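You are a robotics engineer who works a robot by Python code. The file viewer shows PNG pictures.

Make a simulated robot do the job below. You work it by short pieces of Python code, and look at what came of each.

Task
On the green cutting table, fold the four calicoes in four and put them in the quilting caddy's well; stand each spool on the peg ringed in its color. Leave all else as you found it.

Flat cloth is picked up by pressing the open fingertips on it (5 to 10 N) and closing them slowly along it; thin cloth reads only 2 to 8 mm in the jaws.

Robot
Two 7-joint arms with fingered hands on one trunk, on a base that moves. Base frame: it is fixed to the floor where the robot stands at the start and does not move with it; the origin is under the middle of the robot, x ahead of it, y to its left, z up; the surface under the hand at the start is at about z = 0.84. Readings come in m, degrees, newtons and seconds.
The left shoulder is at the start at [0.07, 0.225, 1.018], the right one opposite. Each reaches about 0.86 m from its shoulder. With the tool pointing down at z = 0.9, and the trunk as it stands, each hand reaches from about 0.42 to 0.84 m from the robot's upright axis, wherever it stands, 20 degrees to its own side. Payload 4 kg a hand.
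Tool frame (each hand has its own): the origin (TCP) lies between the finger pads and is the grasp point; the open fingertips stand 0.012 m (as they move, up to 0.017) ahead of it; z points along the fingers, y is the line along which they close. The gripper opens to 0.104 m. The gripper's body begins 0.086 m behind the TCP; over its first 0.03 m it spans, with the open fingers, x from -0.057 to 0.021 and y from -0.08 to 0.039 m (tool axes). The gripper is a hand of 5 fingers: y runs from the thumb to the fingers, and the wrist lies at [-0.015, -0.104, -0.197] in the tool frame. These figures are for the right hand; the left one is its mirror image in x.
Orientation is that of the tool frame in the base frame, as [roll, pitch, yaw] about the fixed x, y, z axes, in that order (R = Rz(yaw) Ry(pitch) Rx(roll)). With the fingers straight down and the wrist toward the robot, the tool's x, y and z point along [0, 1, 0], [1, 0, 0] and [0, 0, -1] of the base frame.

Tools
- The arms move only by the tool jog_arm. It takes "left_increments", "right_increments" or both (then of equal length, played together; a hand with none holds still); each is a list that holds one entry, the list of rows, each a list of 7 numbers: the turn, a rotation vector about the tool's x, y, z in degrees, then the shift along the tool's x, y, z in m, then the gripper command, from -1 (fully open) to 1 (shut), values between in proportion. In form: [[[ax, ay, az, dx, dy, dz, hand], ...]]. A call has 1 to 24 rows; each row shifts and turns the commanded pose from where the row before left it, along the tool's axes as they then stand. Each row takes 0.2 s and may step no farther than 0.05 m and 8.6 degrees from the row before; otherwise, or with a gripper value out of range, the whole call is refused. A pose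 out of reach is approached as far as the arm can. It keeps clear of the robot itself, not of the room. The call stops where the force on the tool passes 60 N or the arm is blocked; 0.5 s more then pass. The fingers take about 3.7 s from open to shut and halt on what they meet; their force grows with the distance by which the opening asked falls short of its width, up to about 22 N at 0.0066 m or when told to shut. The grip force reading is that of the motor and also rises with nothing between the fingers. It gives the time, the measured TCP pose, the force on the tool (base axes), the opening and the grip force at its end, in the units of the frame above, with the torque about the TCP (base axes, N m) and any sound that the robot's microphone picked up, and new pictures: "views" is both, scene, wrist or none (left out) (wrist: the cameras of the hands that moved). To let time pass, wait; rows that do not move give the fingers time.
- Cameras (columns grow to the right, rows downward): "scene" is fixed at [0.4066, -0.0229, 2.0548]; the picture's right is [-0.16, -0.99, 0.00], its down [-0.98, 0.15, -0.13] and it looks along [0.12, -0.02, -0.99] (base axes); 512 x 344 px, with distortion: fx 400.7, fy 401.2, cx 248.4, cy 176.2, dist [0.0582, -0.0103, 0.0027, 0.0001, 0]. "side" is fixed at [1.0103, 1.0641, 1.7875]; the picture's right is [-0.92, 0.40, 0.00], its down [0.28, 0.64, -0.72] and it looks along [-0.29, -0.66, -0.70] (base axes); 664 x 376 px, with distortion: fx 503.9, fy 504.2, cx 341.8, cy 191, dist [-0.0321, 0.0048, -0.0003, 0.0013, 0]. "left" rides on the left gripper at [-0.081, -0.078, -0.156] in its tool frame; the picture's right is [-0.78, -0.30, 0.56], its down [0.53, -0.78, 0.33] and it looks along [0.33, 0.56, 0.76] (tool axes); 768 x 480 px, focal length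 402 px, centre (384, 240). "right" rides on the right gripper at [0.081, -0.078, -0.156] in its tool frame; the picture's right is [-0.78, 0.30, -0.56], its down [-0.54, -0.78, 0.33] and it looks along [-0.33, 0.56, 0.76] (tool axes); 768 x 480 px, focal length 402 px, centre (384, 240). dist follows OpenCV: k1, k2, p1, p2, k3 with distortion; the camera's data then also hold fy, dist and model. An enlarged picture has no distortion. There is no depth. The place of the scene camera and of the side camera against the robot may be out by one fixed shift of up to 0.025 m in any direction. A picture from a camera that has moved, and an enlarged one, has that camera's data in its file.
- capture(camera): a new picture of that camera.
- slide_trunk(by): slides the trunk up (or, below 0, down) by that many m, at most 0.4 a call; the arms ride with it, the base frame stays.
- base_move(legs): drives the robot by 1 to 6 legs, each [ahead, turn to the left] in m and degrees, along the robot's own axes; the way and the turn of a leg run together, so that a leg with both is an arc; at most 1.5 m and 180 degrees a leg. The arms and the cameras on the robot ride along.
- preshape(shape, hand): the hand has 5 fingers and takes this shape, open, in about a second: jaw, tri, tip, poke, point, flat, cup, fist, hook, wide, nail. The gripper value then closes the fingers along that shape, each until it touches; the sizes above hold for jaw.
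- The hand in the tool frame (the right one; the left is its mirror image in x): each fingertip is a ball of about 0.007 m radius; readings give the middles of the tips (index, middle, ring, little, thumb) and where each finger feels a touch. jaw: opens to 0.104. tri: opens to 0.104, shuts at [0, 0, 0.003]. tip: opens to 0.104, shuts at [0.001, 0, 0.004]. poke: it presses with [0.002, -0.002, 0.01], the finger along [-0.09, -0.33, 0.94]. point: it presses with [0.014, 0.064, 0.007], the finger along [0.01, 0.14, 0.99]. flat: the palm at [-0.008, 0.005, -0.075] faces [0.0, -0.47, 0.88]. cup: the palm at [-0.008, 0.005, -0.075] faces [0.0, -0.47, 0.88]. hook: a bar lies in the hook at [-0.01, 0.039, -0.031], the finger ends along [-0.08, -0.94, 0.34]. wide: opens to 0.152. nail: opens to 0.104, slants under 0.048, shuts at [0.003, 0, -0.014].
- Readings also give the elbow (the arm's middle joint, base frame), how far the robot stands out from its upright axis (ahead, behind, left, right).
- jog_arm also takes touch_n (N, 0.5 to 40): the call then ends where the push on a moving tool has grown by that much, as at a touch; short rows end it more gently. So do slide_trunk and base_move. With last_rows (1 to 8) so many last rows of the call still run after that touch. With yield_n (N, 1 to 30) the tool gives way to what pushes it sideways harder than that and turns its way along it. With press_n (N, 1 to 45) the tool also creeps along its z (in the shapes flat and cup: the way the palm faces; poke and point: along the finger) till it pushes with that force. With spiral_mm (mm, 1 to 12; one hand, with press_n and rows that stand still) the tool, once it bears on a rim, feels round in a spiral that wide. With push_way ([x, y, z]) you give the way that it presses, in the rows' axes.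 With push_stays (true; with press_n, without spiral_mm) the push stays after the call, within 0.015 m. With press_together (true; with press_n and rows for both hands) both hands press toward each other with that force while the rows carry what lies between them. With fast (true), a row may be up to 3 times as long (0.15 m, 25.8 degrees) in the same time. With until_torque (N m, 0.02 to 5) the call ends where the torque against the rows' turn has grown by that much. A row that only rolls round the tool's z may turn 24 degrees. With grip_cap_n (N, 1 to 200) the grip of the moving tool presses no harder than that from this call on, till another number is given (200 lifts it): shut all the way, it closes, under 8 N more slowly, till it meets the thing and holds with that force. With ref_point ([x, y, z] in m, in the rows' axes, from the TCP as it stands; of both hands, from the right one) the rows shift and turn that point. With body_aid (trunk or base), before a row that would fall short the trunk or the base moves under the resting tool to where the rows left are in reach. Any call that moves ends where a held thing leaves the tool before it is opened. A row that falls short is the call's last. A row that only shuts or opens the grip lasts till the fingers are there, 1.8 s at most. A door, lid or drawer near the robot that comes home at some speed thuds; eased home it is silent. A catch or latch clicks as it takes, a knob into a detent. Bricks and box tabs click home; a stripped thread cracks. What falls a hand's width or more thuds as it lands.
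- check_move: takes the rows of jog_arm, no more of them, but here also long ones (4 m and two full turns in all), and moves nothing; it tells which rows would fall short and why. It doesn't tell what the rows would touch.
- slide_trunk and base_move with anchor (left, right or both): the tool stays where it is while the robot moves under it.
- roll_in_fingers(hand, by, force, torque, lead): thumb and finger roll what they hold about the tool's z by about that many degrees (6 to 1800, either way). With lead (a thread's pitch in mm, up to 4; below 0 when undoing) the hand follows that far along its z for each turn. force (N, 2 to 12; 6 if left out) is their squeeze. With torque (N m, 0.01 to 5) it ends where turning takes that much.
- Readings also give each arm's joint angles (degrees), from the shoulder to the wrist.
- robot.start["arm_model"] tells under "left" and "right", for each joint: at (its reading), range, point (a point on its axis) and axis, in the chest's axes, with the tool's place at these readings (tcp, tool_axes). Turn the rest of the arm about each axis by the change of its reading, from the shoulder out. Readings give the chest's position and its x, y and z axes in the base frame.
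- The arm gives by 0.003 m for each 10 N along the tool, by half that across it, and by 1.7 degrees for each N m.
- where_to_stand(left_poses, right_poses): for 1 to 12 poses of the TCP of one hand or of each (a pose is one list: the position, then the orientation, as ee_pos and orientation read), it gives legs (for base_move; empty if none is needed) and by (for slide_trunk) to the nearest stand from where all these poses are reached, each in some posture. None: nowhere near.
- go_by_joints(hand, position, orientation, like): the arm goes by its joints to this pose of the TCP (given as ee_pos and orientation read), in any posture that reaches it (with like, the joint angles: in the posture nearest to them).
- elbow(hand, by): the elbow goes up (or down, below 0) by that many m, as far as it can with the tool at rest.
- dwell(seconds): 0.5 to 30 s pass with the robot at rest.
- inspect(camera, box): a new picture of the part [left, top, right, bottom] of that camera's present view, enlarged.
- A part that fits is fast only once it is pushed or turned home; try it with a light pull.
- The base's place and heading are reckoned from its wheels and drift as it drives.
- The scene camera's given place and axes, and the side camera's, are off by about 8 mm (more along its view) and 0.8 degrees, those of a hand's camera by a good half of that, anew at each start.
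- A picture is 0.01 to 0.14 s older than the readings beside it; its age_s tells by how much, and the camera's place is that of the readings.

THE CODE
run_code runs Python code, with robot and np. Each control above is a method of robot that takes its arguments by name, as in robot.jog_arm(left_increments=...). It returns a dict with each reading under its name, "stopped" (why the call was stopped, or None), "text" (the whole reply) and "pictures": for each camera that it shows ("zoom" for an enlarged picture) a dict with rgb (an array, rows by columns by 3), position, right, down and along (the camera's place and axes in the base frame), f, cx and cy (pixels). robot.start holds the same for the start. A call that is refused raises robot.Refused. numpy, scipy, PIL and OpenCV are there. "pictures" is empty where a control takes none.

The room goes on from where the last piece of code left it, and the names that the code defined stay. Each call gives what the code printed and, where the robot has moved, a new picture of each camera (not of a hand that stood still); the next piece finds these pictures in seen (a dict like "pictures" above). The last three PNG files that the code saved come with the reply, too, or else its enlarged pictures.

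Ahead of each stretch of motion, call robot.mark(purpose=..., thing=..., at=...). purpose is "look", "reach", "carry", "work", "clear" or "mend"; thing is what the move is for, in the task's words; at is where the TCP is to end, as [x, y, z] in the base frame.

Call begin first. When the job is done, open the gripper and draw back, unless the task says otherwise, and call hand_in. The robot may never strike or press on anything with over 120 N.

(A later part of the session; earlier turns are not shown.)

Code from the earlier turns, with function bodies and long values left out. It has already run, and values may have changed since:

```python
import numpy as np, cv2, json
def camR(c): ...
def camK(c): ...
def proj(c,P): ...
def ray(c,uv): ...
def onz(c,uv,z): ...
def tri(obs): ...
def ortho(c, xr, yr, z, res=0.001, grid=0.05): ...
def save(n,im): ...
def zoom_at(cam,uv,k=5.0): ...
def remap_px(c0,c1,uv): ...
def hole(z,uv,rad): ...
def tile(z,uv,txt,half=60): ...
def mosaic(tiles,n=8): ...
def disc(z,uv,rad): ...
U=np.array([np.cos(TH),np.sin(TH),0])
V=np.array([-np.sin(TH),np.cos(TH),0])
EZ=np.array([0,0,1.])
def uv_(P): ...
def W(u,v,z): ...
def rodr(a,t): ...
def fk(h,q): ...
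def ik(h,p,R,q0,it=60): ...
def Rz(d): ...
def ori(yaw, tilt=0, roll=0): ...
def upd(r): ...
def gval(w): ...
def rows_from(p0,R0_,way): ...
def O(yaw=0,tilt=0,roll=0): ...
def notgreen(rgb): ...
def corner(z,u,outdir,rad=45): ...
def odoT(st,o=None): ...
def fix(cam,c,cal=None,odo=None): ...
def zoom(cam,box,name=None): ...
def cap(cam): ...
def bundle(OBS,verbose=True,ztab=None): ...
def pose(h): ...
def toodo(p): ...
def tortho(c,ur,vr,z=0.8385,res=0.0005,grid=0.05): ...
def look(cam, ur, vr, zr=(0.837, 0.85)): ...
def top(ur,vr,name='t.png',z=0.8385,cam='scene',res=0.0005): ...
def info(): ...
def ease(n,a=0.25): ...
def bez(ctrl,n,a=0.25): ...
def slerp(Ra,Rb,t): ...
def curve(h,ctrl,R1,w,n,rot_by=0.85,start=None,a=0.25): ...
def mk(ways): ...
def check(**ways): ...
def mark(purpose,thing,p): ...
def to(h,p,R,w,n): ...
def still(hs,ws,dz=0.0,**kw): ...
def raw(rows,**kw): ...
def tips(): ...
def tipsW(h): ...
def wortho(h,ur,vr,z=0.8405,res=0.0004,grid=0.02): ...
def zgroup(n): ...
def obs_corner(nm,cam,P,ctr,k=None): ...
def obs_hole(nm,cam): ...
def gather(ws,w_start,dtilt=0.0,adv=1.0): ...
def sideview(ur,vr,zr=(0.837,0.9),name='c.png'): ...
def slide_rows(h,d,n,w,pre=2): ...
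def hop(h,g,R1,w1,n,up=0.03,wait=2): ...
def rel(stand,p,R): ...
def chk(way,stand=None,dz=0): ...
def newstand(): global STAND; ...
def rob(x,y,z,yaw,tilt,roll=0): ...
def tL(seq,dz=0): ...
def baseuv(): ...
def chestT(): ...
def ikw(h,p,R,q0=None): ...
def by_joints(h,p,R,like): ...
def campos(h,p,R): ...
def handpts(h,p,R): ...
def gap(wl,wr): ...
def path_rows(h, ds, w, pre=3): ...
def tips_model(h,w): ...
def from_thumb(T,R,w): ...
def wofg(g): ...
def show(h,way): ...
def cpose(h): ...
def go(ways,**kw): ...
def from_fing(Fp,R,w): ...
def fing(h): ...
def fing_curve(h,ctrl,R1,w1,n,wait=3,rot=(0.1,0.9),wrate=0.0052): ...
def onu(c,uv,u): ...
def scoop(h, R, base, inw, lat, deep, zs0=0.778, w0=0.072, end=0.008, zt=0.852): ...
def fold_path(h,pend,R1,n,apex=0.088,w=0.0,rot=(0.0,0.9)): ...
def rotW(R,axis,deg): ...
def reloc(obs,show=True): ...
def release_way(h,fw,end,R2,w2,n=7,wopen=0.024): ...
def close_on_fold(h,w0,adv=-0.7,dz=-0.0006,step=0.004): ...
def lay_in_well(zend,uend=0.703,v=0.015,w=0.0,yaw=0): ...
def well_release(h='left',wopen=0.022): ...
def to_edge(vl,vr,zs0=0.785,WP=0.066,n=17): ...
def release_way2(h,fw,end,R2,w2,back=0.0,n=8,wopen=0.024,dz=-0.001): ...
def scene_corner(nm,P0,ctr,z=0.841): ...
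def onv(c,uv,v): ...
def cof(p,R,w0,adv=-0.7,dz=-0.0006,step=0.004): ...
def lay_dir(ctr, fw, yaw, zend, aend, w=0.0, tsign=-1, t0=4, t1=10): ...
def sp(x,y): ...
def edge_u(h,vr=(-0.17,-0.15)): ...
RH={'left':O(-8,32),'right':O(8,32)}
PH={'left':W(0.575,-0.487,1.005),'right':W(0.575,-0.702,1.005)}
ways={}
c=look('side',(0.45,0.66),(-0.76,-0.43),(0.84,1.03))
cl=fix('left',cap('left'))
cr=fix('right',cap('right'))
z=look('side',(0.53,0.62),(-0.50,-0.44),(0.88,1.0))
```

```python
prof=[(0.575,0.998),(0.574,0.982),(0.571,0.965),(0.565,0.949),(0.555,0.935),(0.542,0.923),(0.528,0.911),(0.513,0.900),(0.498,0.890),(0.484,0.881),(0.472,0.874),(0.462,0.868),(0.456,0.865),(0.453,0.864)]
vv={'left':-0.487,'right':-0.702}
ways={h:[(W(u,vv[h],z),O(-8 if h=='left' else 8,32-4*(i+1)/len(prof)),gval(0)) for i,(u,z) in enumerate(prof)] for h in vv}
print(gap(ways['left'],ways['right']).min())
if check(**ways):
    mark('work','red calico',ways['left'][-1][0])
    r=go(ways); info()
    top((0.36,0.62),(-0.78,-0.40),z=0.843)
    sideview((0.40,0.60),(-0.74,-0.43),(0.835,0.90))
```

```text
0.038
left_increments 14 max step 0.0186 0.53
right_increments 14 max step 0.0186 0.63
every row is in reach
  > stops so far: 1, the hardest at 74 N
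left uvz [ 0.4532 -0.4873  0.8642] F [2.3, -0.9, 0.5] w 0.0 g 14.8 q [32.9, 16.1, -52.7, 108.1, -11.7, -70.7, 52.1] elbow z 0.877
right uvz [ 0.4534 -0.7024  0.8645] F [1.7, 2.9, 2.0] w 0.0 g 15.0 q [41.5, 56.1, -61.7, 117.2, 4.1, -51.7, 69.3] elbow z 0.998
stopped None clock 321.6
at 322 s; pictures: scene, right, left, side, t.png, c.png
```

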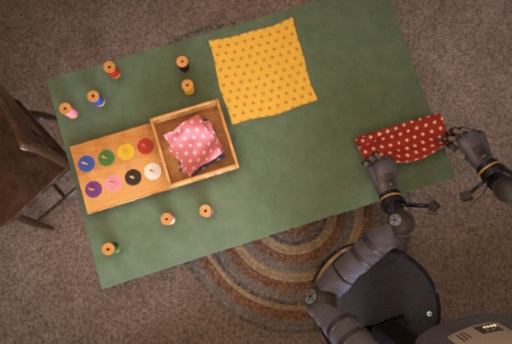

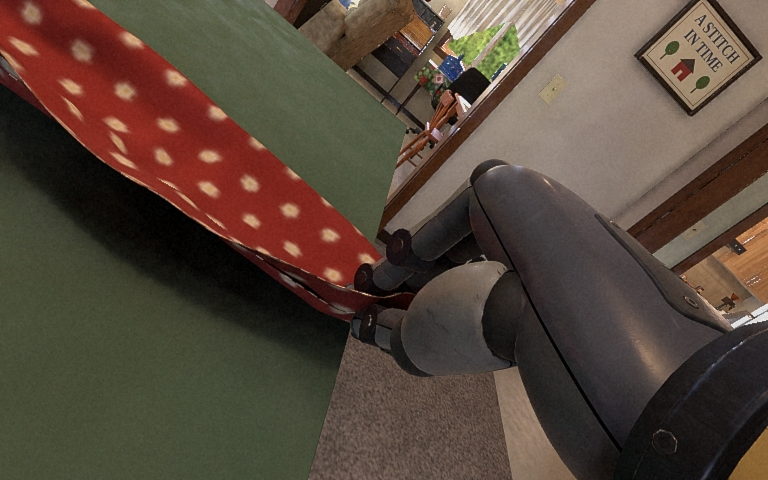

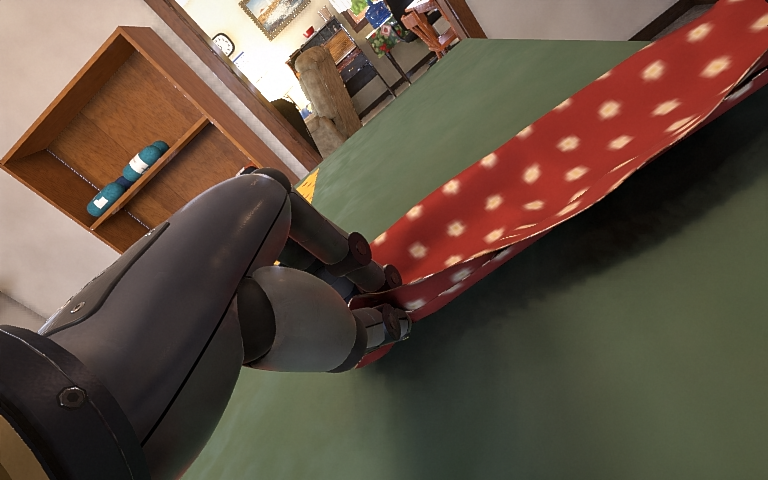

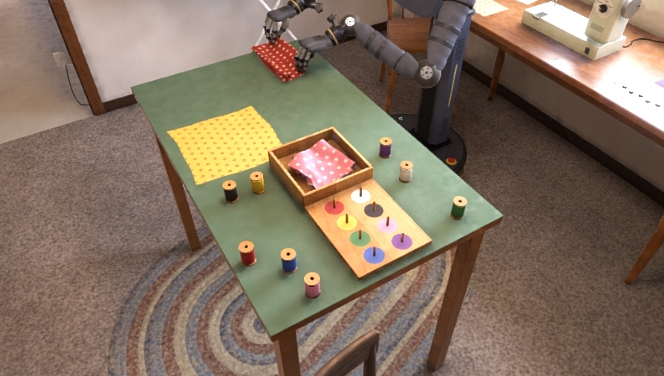

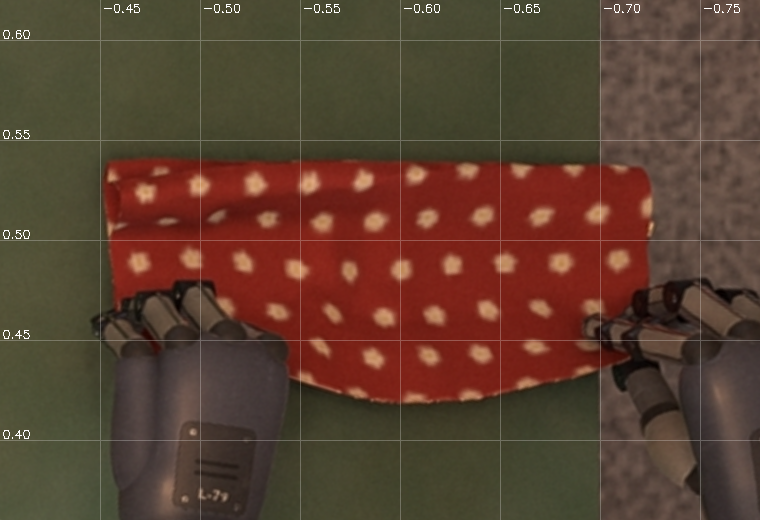

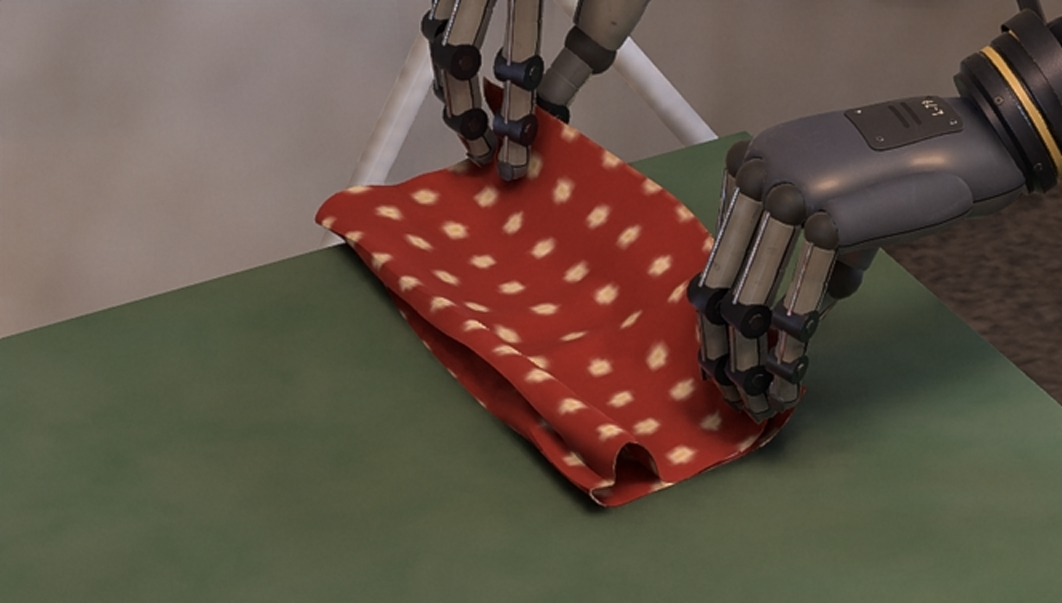

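```python
ways={}
for h in vv:
    R=O(-8 if h=='left' else 8,33); u0=0.453
    ways[h]=[(W(u0,vv[h],0.862),O(-8 if h=='left' else 8,31),gval(0)),(W(u0,vv[h],0.8605),R,gval(0.009)),(W(u0,vv[h],0.8605),R,gval(0.009)),(W(u0,vv[h],0.8605),R,gval(0.009))]+[(W(u0-a,vv[h],0.8605),R,gval(0.009)) for a in(0.004,0.009,0.013)]
mark('mend','red calico',ways['left'][-1][0])
r=go(ways); info()
save('a.png',zoom('left',[290,220,560,400])['rgb']); save('b.png',zoom('right',[208,220,478,400])['rgb'])
```

```text
> stops so far: 1, the hardest at 74 N
left uvz [ 0.4394 -0.4865  0.8614] F [1.9, 0.3, 0.1] w 0.0099 g 0.0 q [29.7, 18.1, -54.9, 110.9, -19.0, -67.8, 55.4] elbow z 0.87
right uvz [ 0.4398 -0.7018  0.8601] F [2.6, 0.4, 2.3] w 0.0103 g 0.0 q [35.5, 56.9, -60.2, 119.7, -7.2, -50.8, 74.9] elbow z 0.988
stopped None clock 323.3
at 323 s; pictures: scene, right, left, side, a.png, b.png
```

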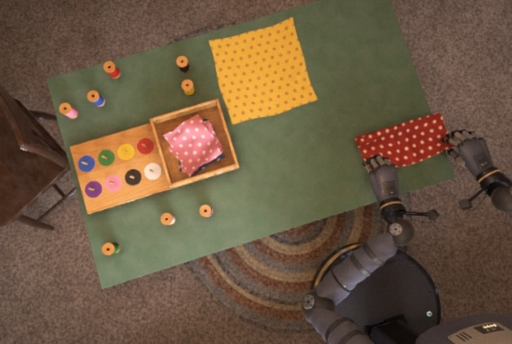

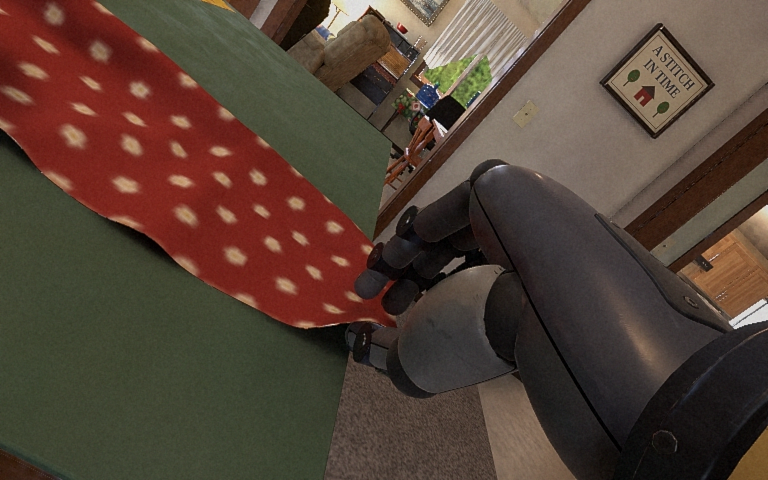

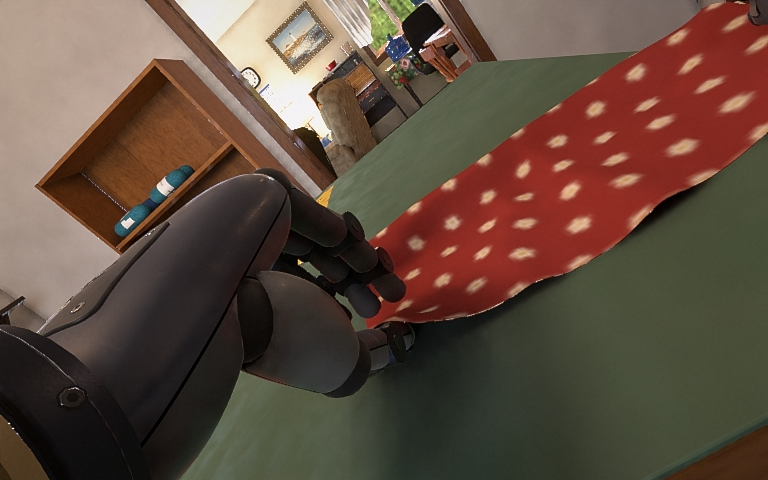

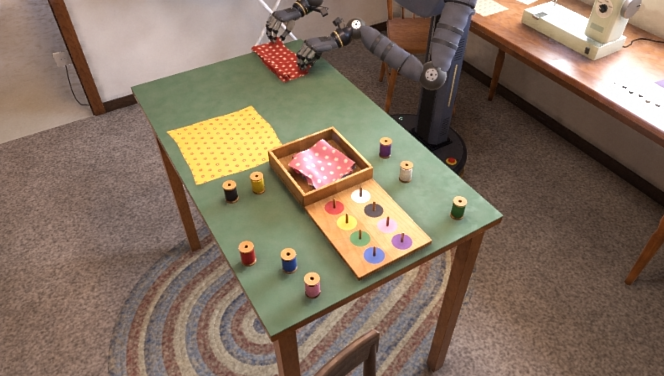

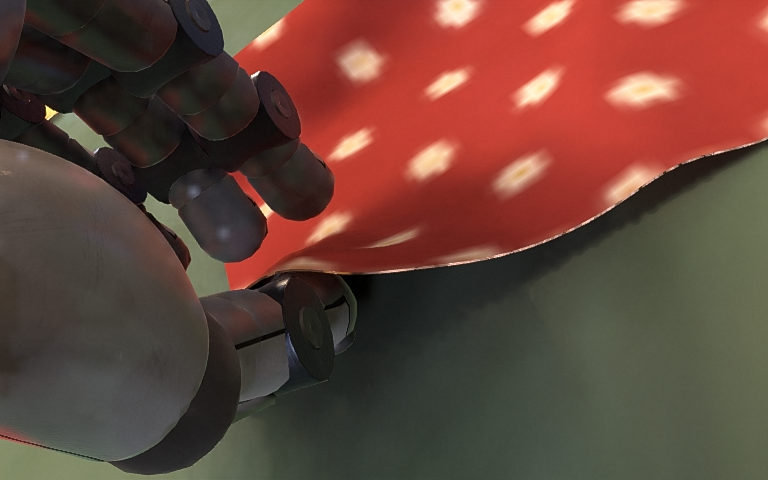

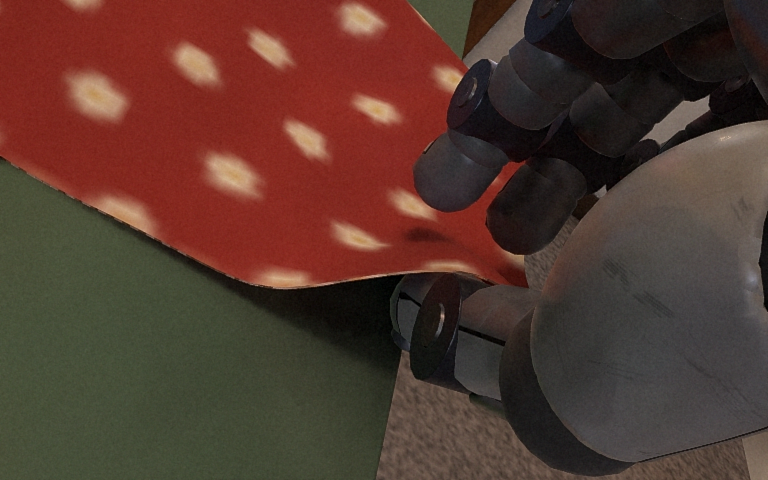

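```python
ways={}
arc=[(0.440,0.864),(0.443,0.874),(0.449,0.890),(0.458,0.909),(0.469,0.929),(0.482,0.949),(0.496,0.968),(0.511,0.985),(0.525,0.999),(0.537,1.009),(0.545,1.015),(0.548,1.017)]
for h in vv:
    p,R=cpose(h); y=-8 if h=='left' else 8
    ways[h]=[(p+U*0.001,R,gval(0))]*4+[(W(u,vv[h],z),O(y,33-8*(i+1)/len(arc)),gval(0)) for i,(u,z) in enumerate(arc)]
if check(**ways):
    r=go({h:w[:7] for h,w in ways.items()}); info()
    save('a.png',zoom('left',[290,220,620,440])['rgb']); save('b.png',zoom('right',[148,220,478,440])['rgb'])
```

```text
left_increments 16 max step 0.0239 0.79
right_increments 16 max step 0.0239 0.67
every row is in reach
  > stops so far: 1, the hardest at 74 N
left uvz [ 0.4486 -0.4871  0.8896] F [0.3, -1.0, -1.8] w 0.0 g 14.7 q [33.4, 16.3, -52.4, 111.5, -13.0, -72.5, 51.4] elbow z 0.879
right uvz [ 0.4492 -0.7016  0.8902] F [2.2, -0.3, 1.7] w 0.0 g 14.7 q [40.7, 57.4, -59.3, 120.6, 2.4, -52.4, 70.0] elbow z 1.002
stopped None clock 325.4
at 326 s; pictures: scene, right, left, side, a.png, b.png
```

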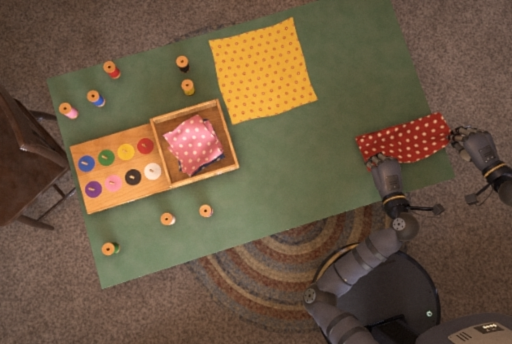

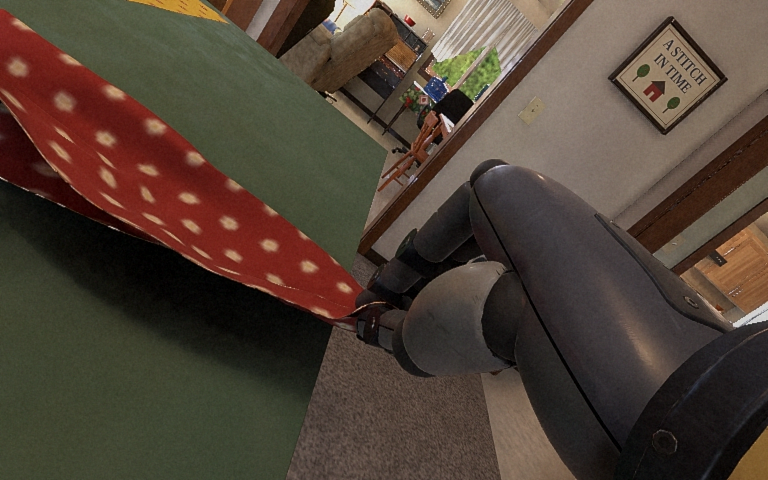

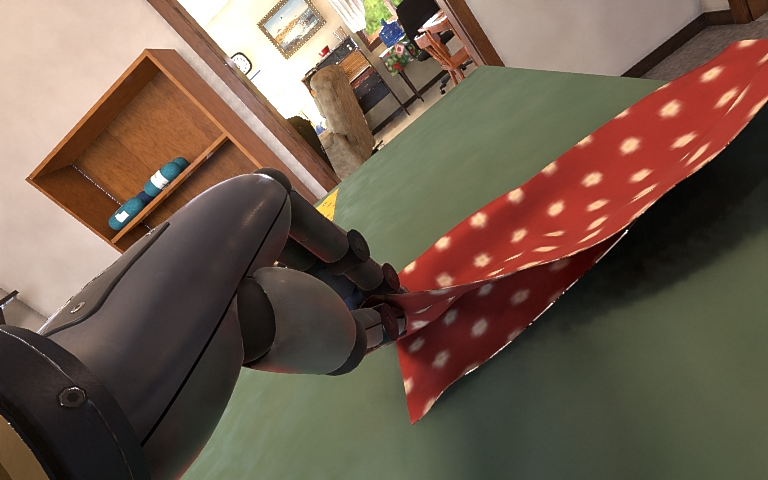

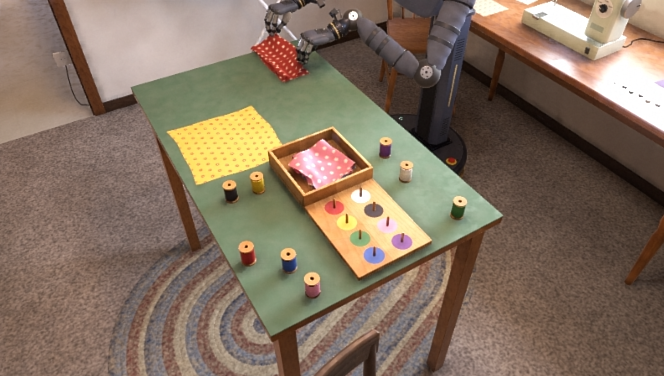

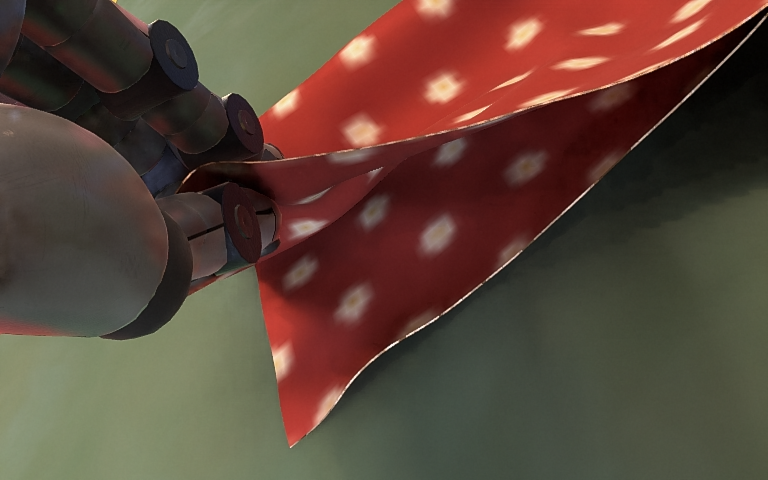

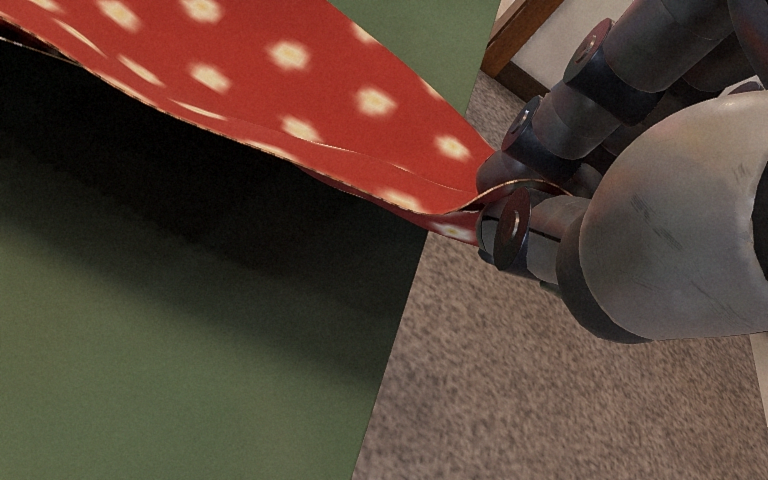

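```python
RL={'left':O(-10,25,-8),'right':O(8,28,0)}
ways={'left':curve('left',[W(0.465,-0.489,0.945),W(0.528,-0.497,0.995)],RL['left'],0.0,10),
      'right':curve('right',[W(0.46,-0.701,0.905),W(0.487,-0.698,0.922)],RL['right'],0.0,10)}
print(gap(ways['left'],ways['right']), np.round([np.linalg.norm(a[0]-b[0]) for a,b in zip(ways['left'],ways['right'])],3))
if gap(ways['left'],ways['right']).min()>0.02 and check(**ways):
    r=go(ways); info()
    sideview((0.42,0.60),(-0.74,-0.43),(0.835,1.0))
    save('a.png',wortho('left',(0.38,0.60),(-0.76,-0.42),z=0.842))
```

```text
[0.043 0.046 0.05  0.055 0.062 0.068 0.076 0.084 0.089 0.09 ] [0.214 0.214 0.213 0.213 0.213 0.214 0.215 0.216 0.217 0.218]
left_increments 10 max step 0.0164 1.27
right_increments 10 max step 0.0061 0.37
every row is in reach
  > stops so far: 1, the hardest at 74 N
left uvz [ 0.5288 -0.4968  0.9941] F [-1.8, -2.1, -0.5] w 0.0 g 14.9 q [51.6, 11.3, -41.7, 97.4, 14.0, -72.9, 40.2] elbow z 0.949
right uvz [ 0.4872 -0.6982  0.9221] F [0.4, 2.4, 1.4] w 0.0 g 14.8 q [51.2, 53.7, -60.8, 114.7, 15.4, -55.1, 62.0] elbow z 1.016
stopped None clock 328.0
at 328 s; pictures: scene, right, left, side, c.png, a.png
```

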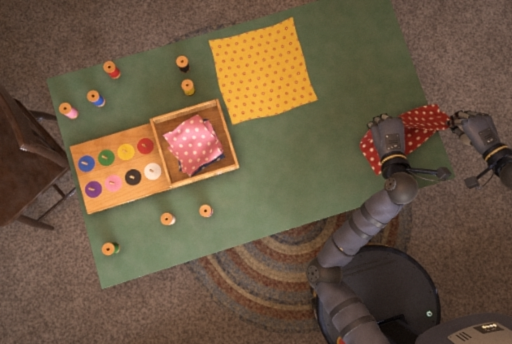

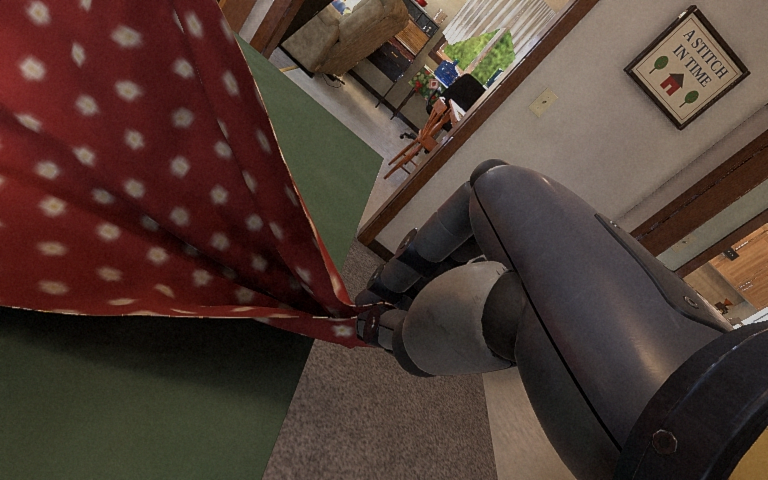

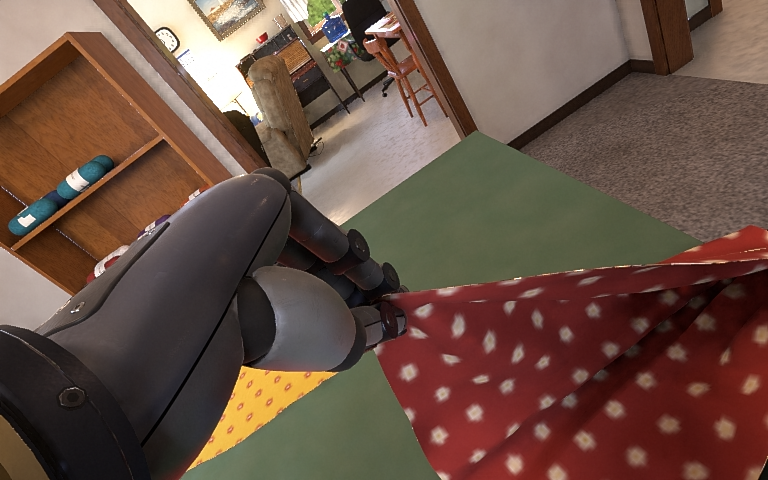

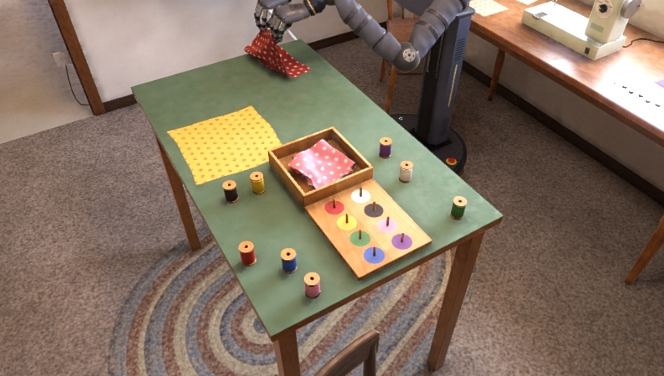

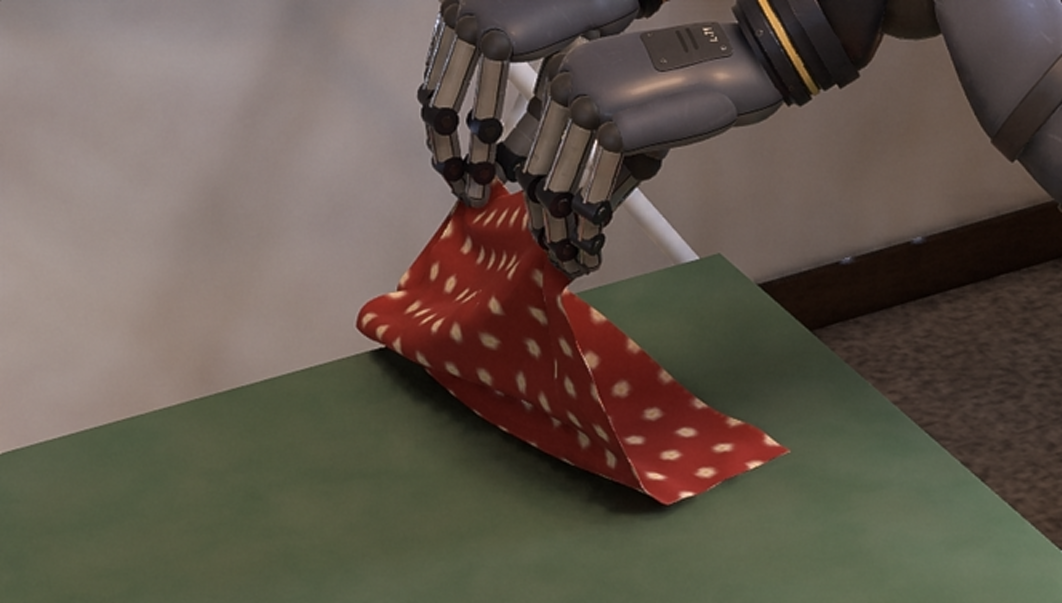

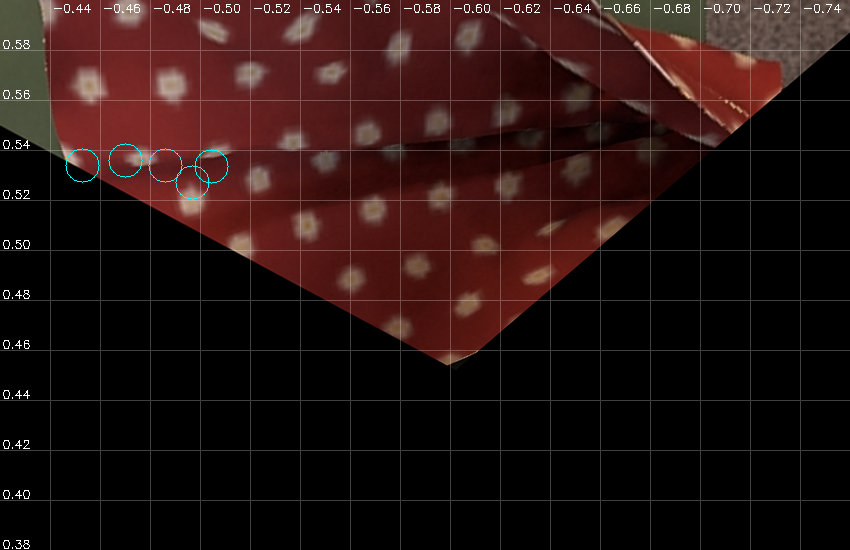

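```python
ways={'left':curve('left',[W(0.535,-0.496,1.018)],RL['left'],0.0,5),
      'right':curve('right',[W(0.503,-0.701,0.952)],RL['right'],0.0,5)}
print(gap(ways['left'],ways['right']), np.round([np.linalg.norm(a[0]-b[0]) for a,b in zip(ways['left'],ways['right'])],3))
if check(**ways):
    r=go(ways); info()
    c=sideview((0.42,0.60),(-0.74,-0.43),(0.835,1.0))
    top((0.36,0.62),(-0.78,-0.40),z=0.842)
```

```text
[0.089 0.088 0.088 0.087 0.087] [0.218 0.218 0.218 0.218 0.218]
left_increments 5 max step 0.006 0.08
right_increments 5 max step 0.0083 0.08
every row is in reach
  > stops so far: 1, the hardest at 74 N
left uvz [ 0.5345 -0.4956  1.0185] F [0.3, -1.0, -0.5] w 0.0 g 15.3 q [55.9, 12.3, -42.8, 96.2, 17.4, -73.7, 40.9] elbow z 0.97
right uvz [ 0.5025 -0.7008  0.9522] F [0.8, 0.6, 2.0] w 0.0 g 15.0 q [55.8, 53.1, -59.8, 112.4, 22.1, -55.7, 57.5] elbow z 1.03
stopped None clock 329.8
at 330 s; pictures: scene, right, left, side, c.png, t.png
```

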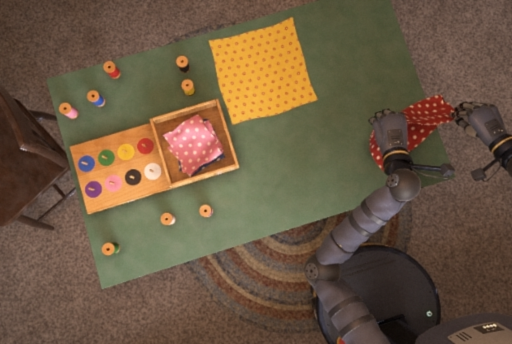

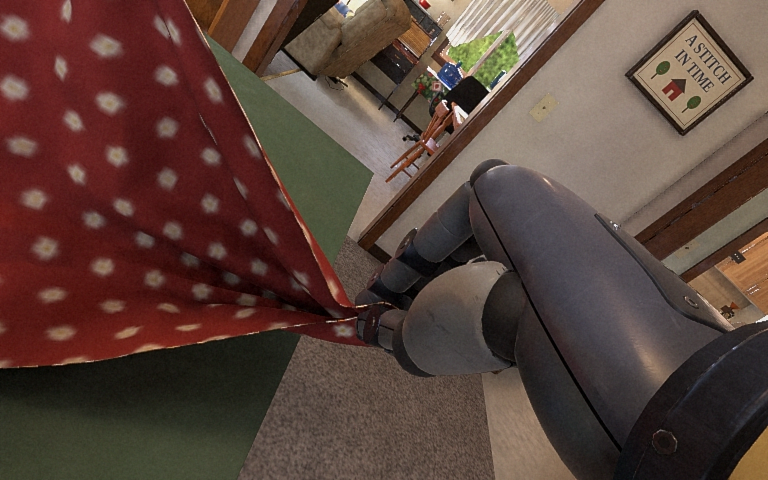

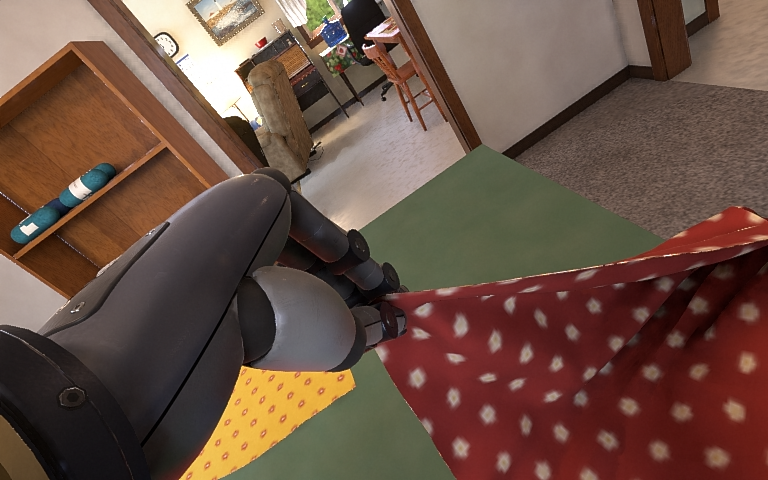

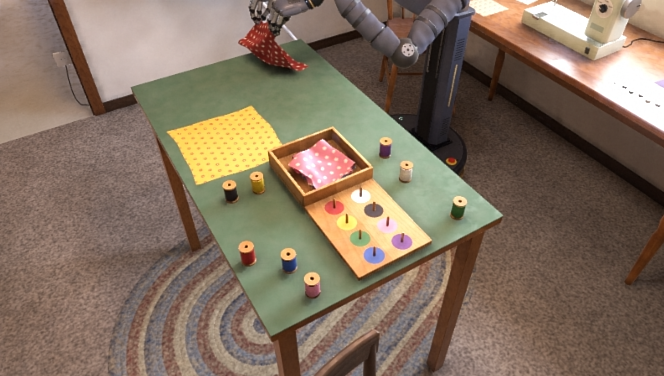

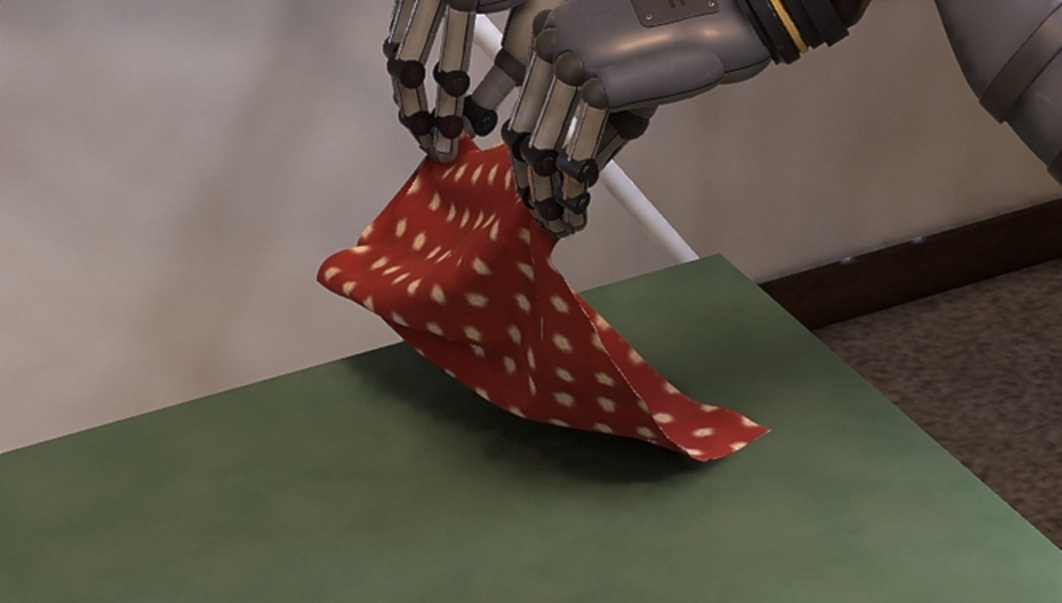

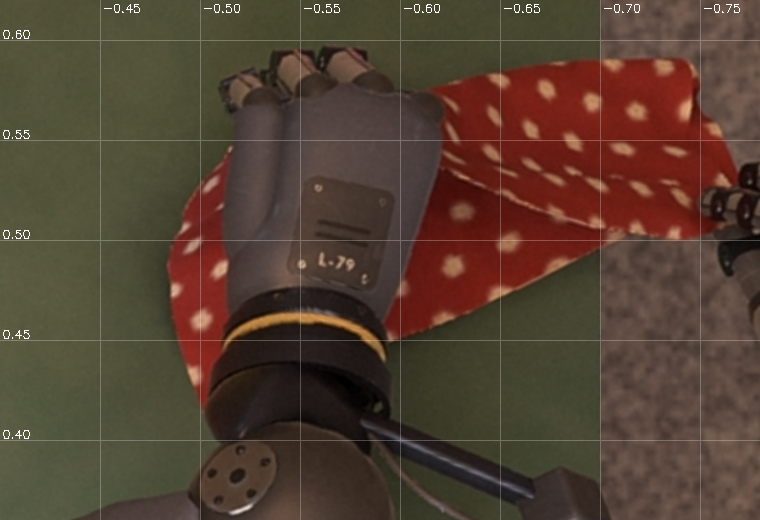

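```python
for px in[(770,431),(705,461),(735,412),(690,400)]: print(uv_(np.ravel(onz(c,sp(*px),0.8415))).round(4))
Cn=np.ravel(onz(c,sp(770,431),0.8415)); pr,_=pose('right'); L=np.linalg.norm(pr-Cn); print(L)
cu,cv_=uv_(Cn)
n=12; e=ease(n,0.25)
wr=[];wl=[]
P,_=bez([pose('left')[0],W(0.565,-0.515,0.985),W(0.555,cv_-0.024,0.945),W(0.50,cv_-0.024,0.925)],n)
Rl=slerp(pose('left')[1],O(-8,28,-3),e); Rr=slerp(pose('right')[1],O(8,28),e)
for i,s in enumerate(e):
    u=0.5025+(0.462-0.5025)*s; z=0.952+(0.885-0.952)*s
    dv=np.sqrt(L**2-(u-cu)**2-(z-0.8415)**2)
    wr.append((W(u,cv_-dv,z),Rr[i],gval(0))); wl.append((P[i],Rl[i],gval(0)))
print(np.round([np.r_[uv_(a[0]),a[0][2],uv_(b[0]),b[0][2],np.linalg.norm(a[0]-b[0])] for a,b in zip(wl,wr)],3)); print(gap(wl,wr))
```

```text
[ 0.4106 -0.5014]
[ 0.4567 -0.4919]
[ 0.4176 -0.5296]
[ 0.4332 -0.5543]
0.24588030053427593
[[ 0.537 -0.497  1.016  0.501 -0.703  0.95   0.219]
 [ 0.542 -0.501  1.009  0.499 -0.706  0.945  0.22 ]
 [ 0.547 -0.506  0.999  0.495 -0.711  0.939  0.221]
 [ 0.551 -0.51   0.988  0.49  -0.716  0.932  0.221]
 [ 0.551 -0.515  0.976  0.486 -0.72   0.925  0.221]
 [ 0.548 -0.519  0.964  0.482 -0.724  0.918  0.22 ]
 [ 0.542 -0.522  0.953  0.478 -0.727  0.912  0.219]
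 [ 0.533 -0.523  0.944  0.474 -0.73   0.905  0.219]
 [ 0.523 -0.525  0.936  0.47  -0.733  0.898  0.218]
 [ 0.512 -0.525  0.93   0.466 -0.736  0.892  0.219]
 [ 0.504 -0.525  0.926  0.463 -0.737  0.887  0.219]
 [ 0.5   -0.525  0.925  0.462 -0.738  0.885  0.22 ]]
[0.087 0.087 0.086 0.085 0.082 0.078 0.073 0.069 0.065 0.062 0.06  0.059]
at 330 s; pictures: none, as the robot has not moved
```

```python
n=18; e=ease(n,0.2)
P,_=bez([pose('left')[0],W(0.575,-0.520,0.975),W(0.555,-0.528,0.935),W(0.475,-0.528,0.915),W(0.436,-0.527,0.866)],n,0.2)
Rl=slerp(pose('left')[1],O(-8,28,-2),e); Rr=slerp(pose('right')[1],O(8,28),e)
wl=[];wr=[]
for i,s in enumerate(e):
    u=0.5025+(0.434-0.5025)*s; z=0.952+(0.864-0.952)*s
    dv=np.sqrt((L-0.002*s)**2-(u-cu)**2-(z-0.8415)**2)
    wr.append((W(u,cv_-dv,z),Rr[i],gval(0))); wl.append((P[i],Rl[i],gval(0)))
print(np.round([np.r_[uv_(a[0]),a[0][2],uv_(b[0]),b[0][2],np.linalg.norm(a[0]-b[0])] for a,b in zip(wl,wr)],3)[::2]); print(gap(wl,wr).min())
if check(left=wl,right=wr):
    mark('work','red calico',wl[-1][0])
    r=go({'left':wl,'right':wr}); info()
    c=sideview((0.38,0.58),(-0.78,-0.47),(0.835,0.9))
    top((0.34,0.60),(-0.82,-0.44),z=0.842)
```

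```text
[[ 0.537 -0.497  1.016  0.501 -0.702  0.95   0.218]
 [ 0.547 -0.505  1.001  0.495 -0.709  0.942  0.219]
 [ 0.553 -0.515  0.975  0.486 -0.717  0.931  0.218]
 [ 0.541 -0.522  0.951  0.477 -0.724  0.919  0.215]
 [ 0.521 -0.525  0.932  0.468 -0.73   0.908  0.213]
 [ 0.498 -0.527  0.916  0.459 -0.735  0.897  0.212]
 [ 0.475 -0.527  0.9    0.45  -0.739  0.885  0.213]
 [ 0.453 -0.527  0.883  0.442 -0.741  0.874  0.215]
 [ 0.439 -0.527  0.869  0.435 -0.743  0.866  0.216]]
0.045
left_increments 18 max step 0.014 0.5
right_increments 18 max step 0.0084 0.02
every row is in reach
  > stops so far: 1, the hardest at 74 N
left uvz [ 0.4356 -0.5274  0.867 ] F [1.0, -1.4, 1.1] w 0.0 g 15.4 q [34.4, 12.6, -57.0, 107.7, -13.0, -73.6, 55.3] elbow z 0.879
right uvz [ 0.4341 -0.7434  0.8633] F [3.1, 0.9, 2.5] w 0.0 g 15.3 q [36.8, 64.1, -58.5, 119.8, 4.6, -45.8, 70.6] elbow z 1.02
stopped None clock 334.1
at 334 s; pictures: scene, right, left, side, c.png, t.png
```

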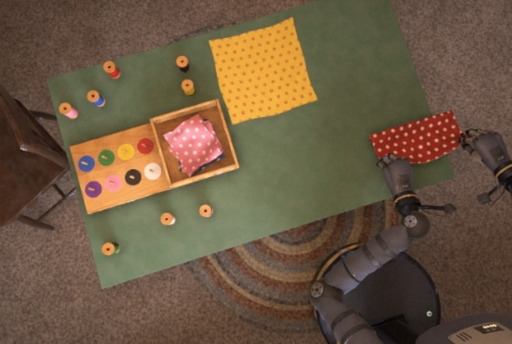

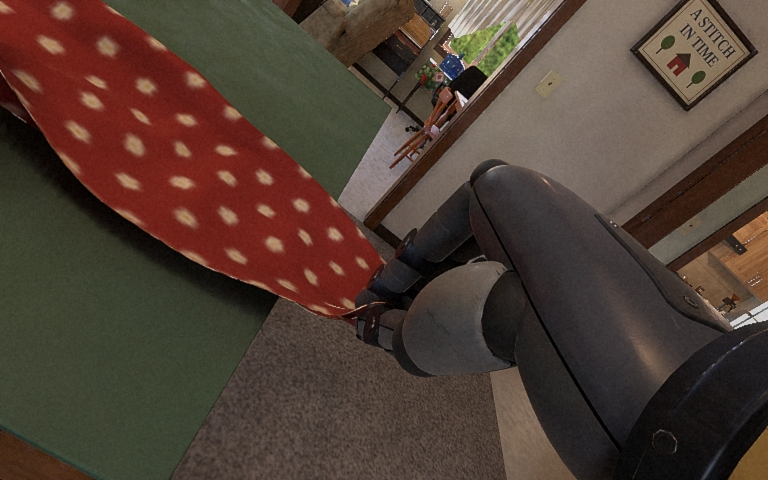

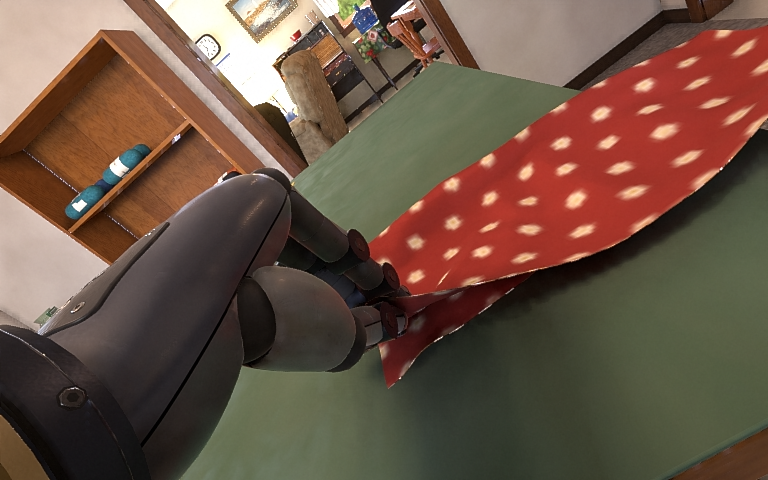

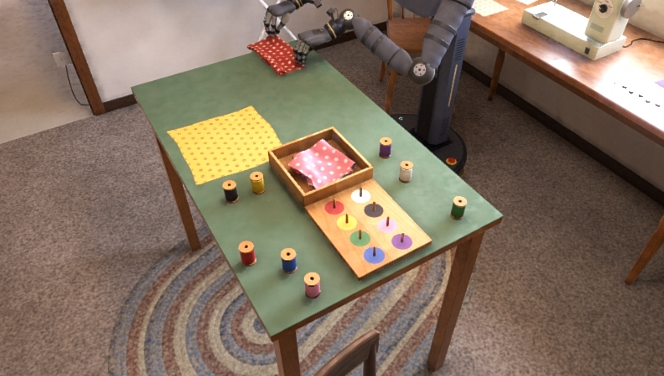

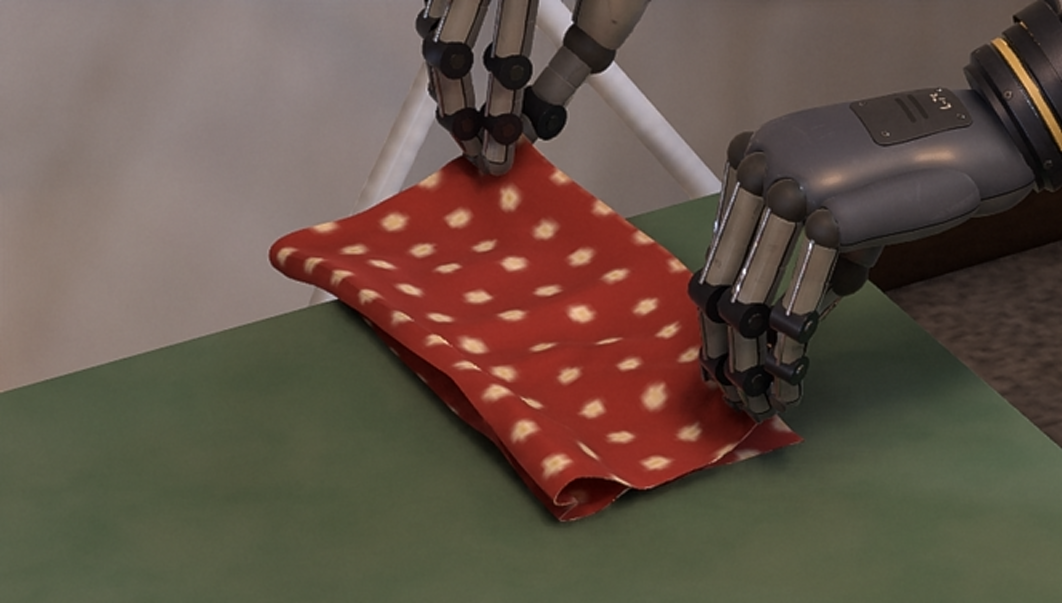

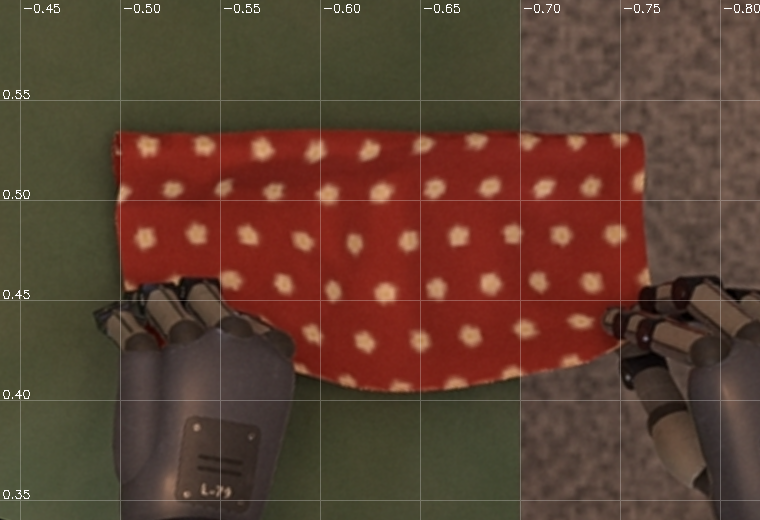

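```python
p,R=cpose('left'); wo=0.016
w1=[(p-EZ*0.003,R,gval(0))]+[(p-EZ*0.003,R,gval(wo))]*2+[(p-U*a+EZ*b,rotW(R,V,t),gval(wo)) for a,b,t in((0.004,-0.002,1),(0.012,0.001,4),(0.021,0.007,8),(0.027,0.017,13))]
PCl=W(0.462,-0.533,0.858)
w2=curve('left',[w1[-1][0]+EZ*0.025,PCl+EZ*0.04,PCl],O(-26,-7,-7),0.012,9,rot_by=0.9,start=w1[-1][:2],a=0.15)
wl=w1+w2+[(PCl-EZ*0.004,O(-26,-7,-7),gval(0.012)),(PCl-EZ*0.0065,O(-26,-7,-7),gval(0.012))]
pr,Rr=cpose('right'); wr=[(pr,Rr,gval(0))]*len(wl)
print(gap(wl,wr).min())
if check(left=wl):
    mark('work','red calico',PCl)
    r=go({'left':wl}); info()
    top((0.34,0.60),(-0.82,-0.44),z=0.842); save('a.png',wortho('left',(0.36,0.58),(-0.74,-0.46),z=0.843))
```

```text
0.046
left_increments 18 max step 0.0117 5.0
every row is in reach
  > stops so far: 1, the hardest at 74 N
left uvz [ 0.463  -0.5335  0.8544] F [0.9, -2.2, 6.2] w 0.011 g 0.1 q [51.7, 6.0, -46.8, 80.5, 36.0, -82.3, 24.7] elbow z 0.947
right uvz [ 0.4338 -0.7435  0.8637] F [2.6, 1.0, 2.7] w 0.0 g 15.5 q [36.9, 64.2, -58.5, 119.8, 4.7, -45.8, 70.5] elbow z 1.02
stopped None clock 338.9
at 339 s; pictures: scene, left, side, t.png, a.png
```

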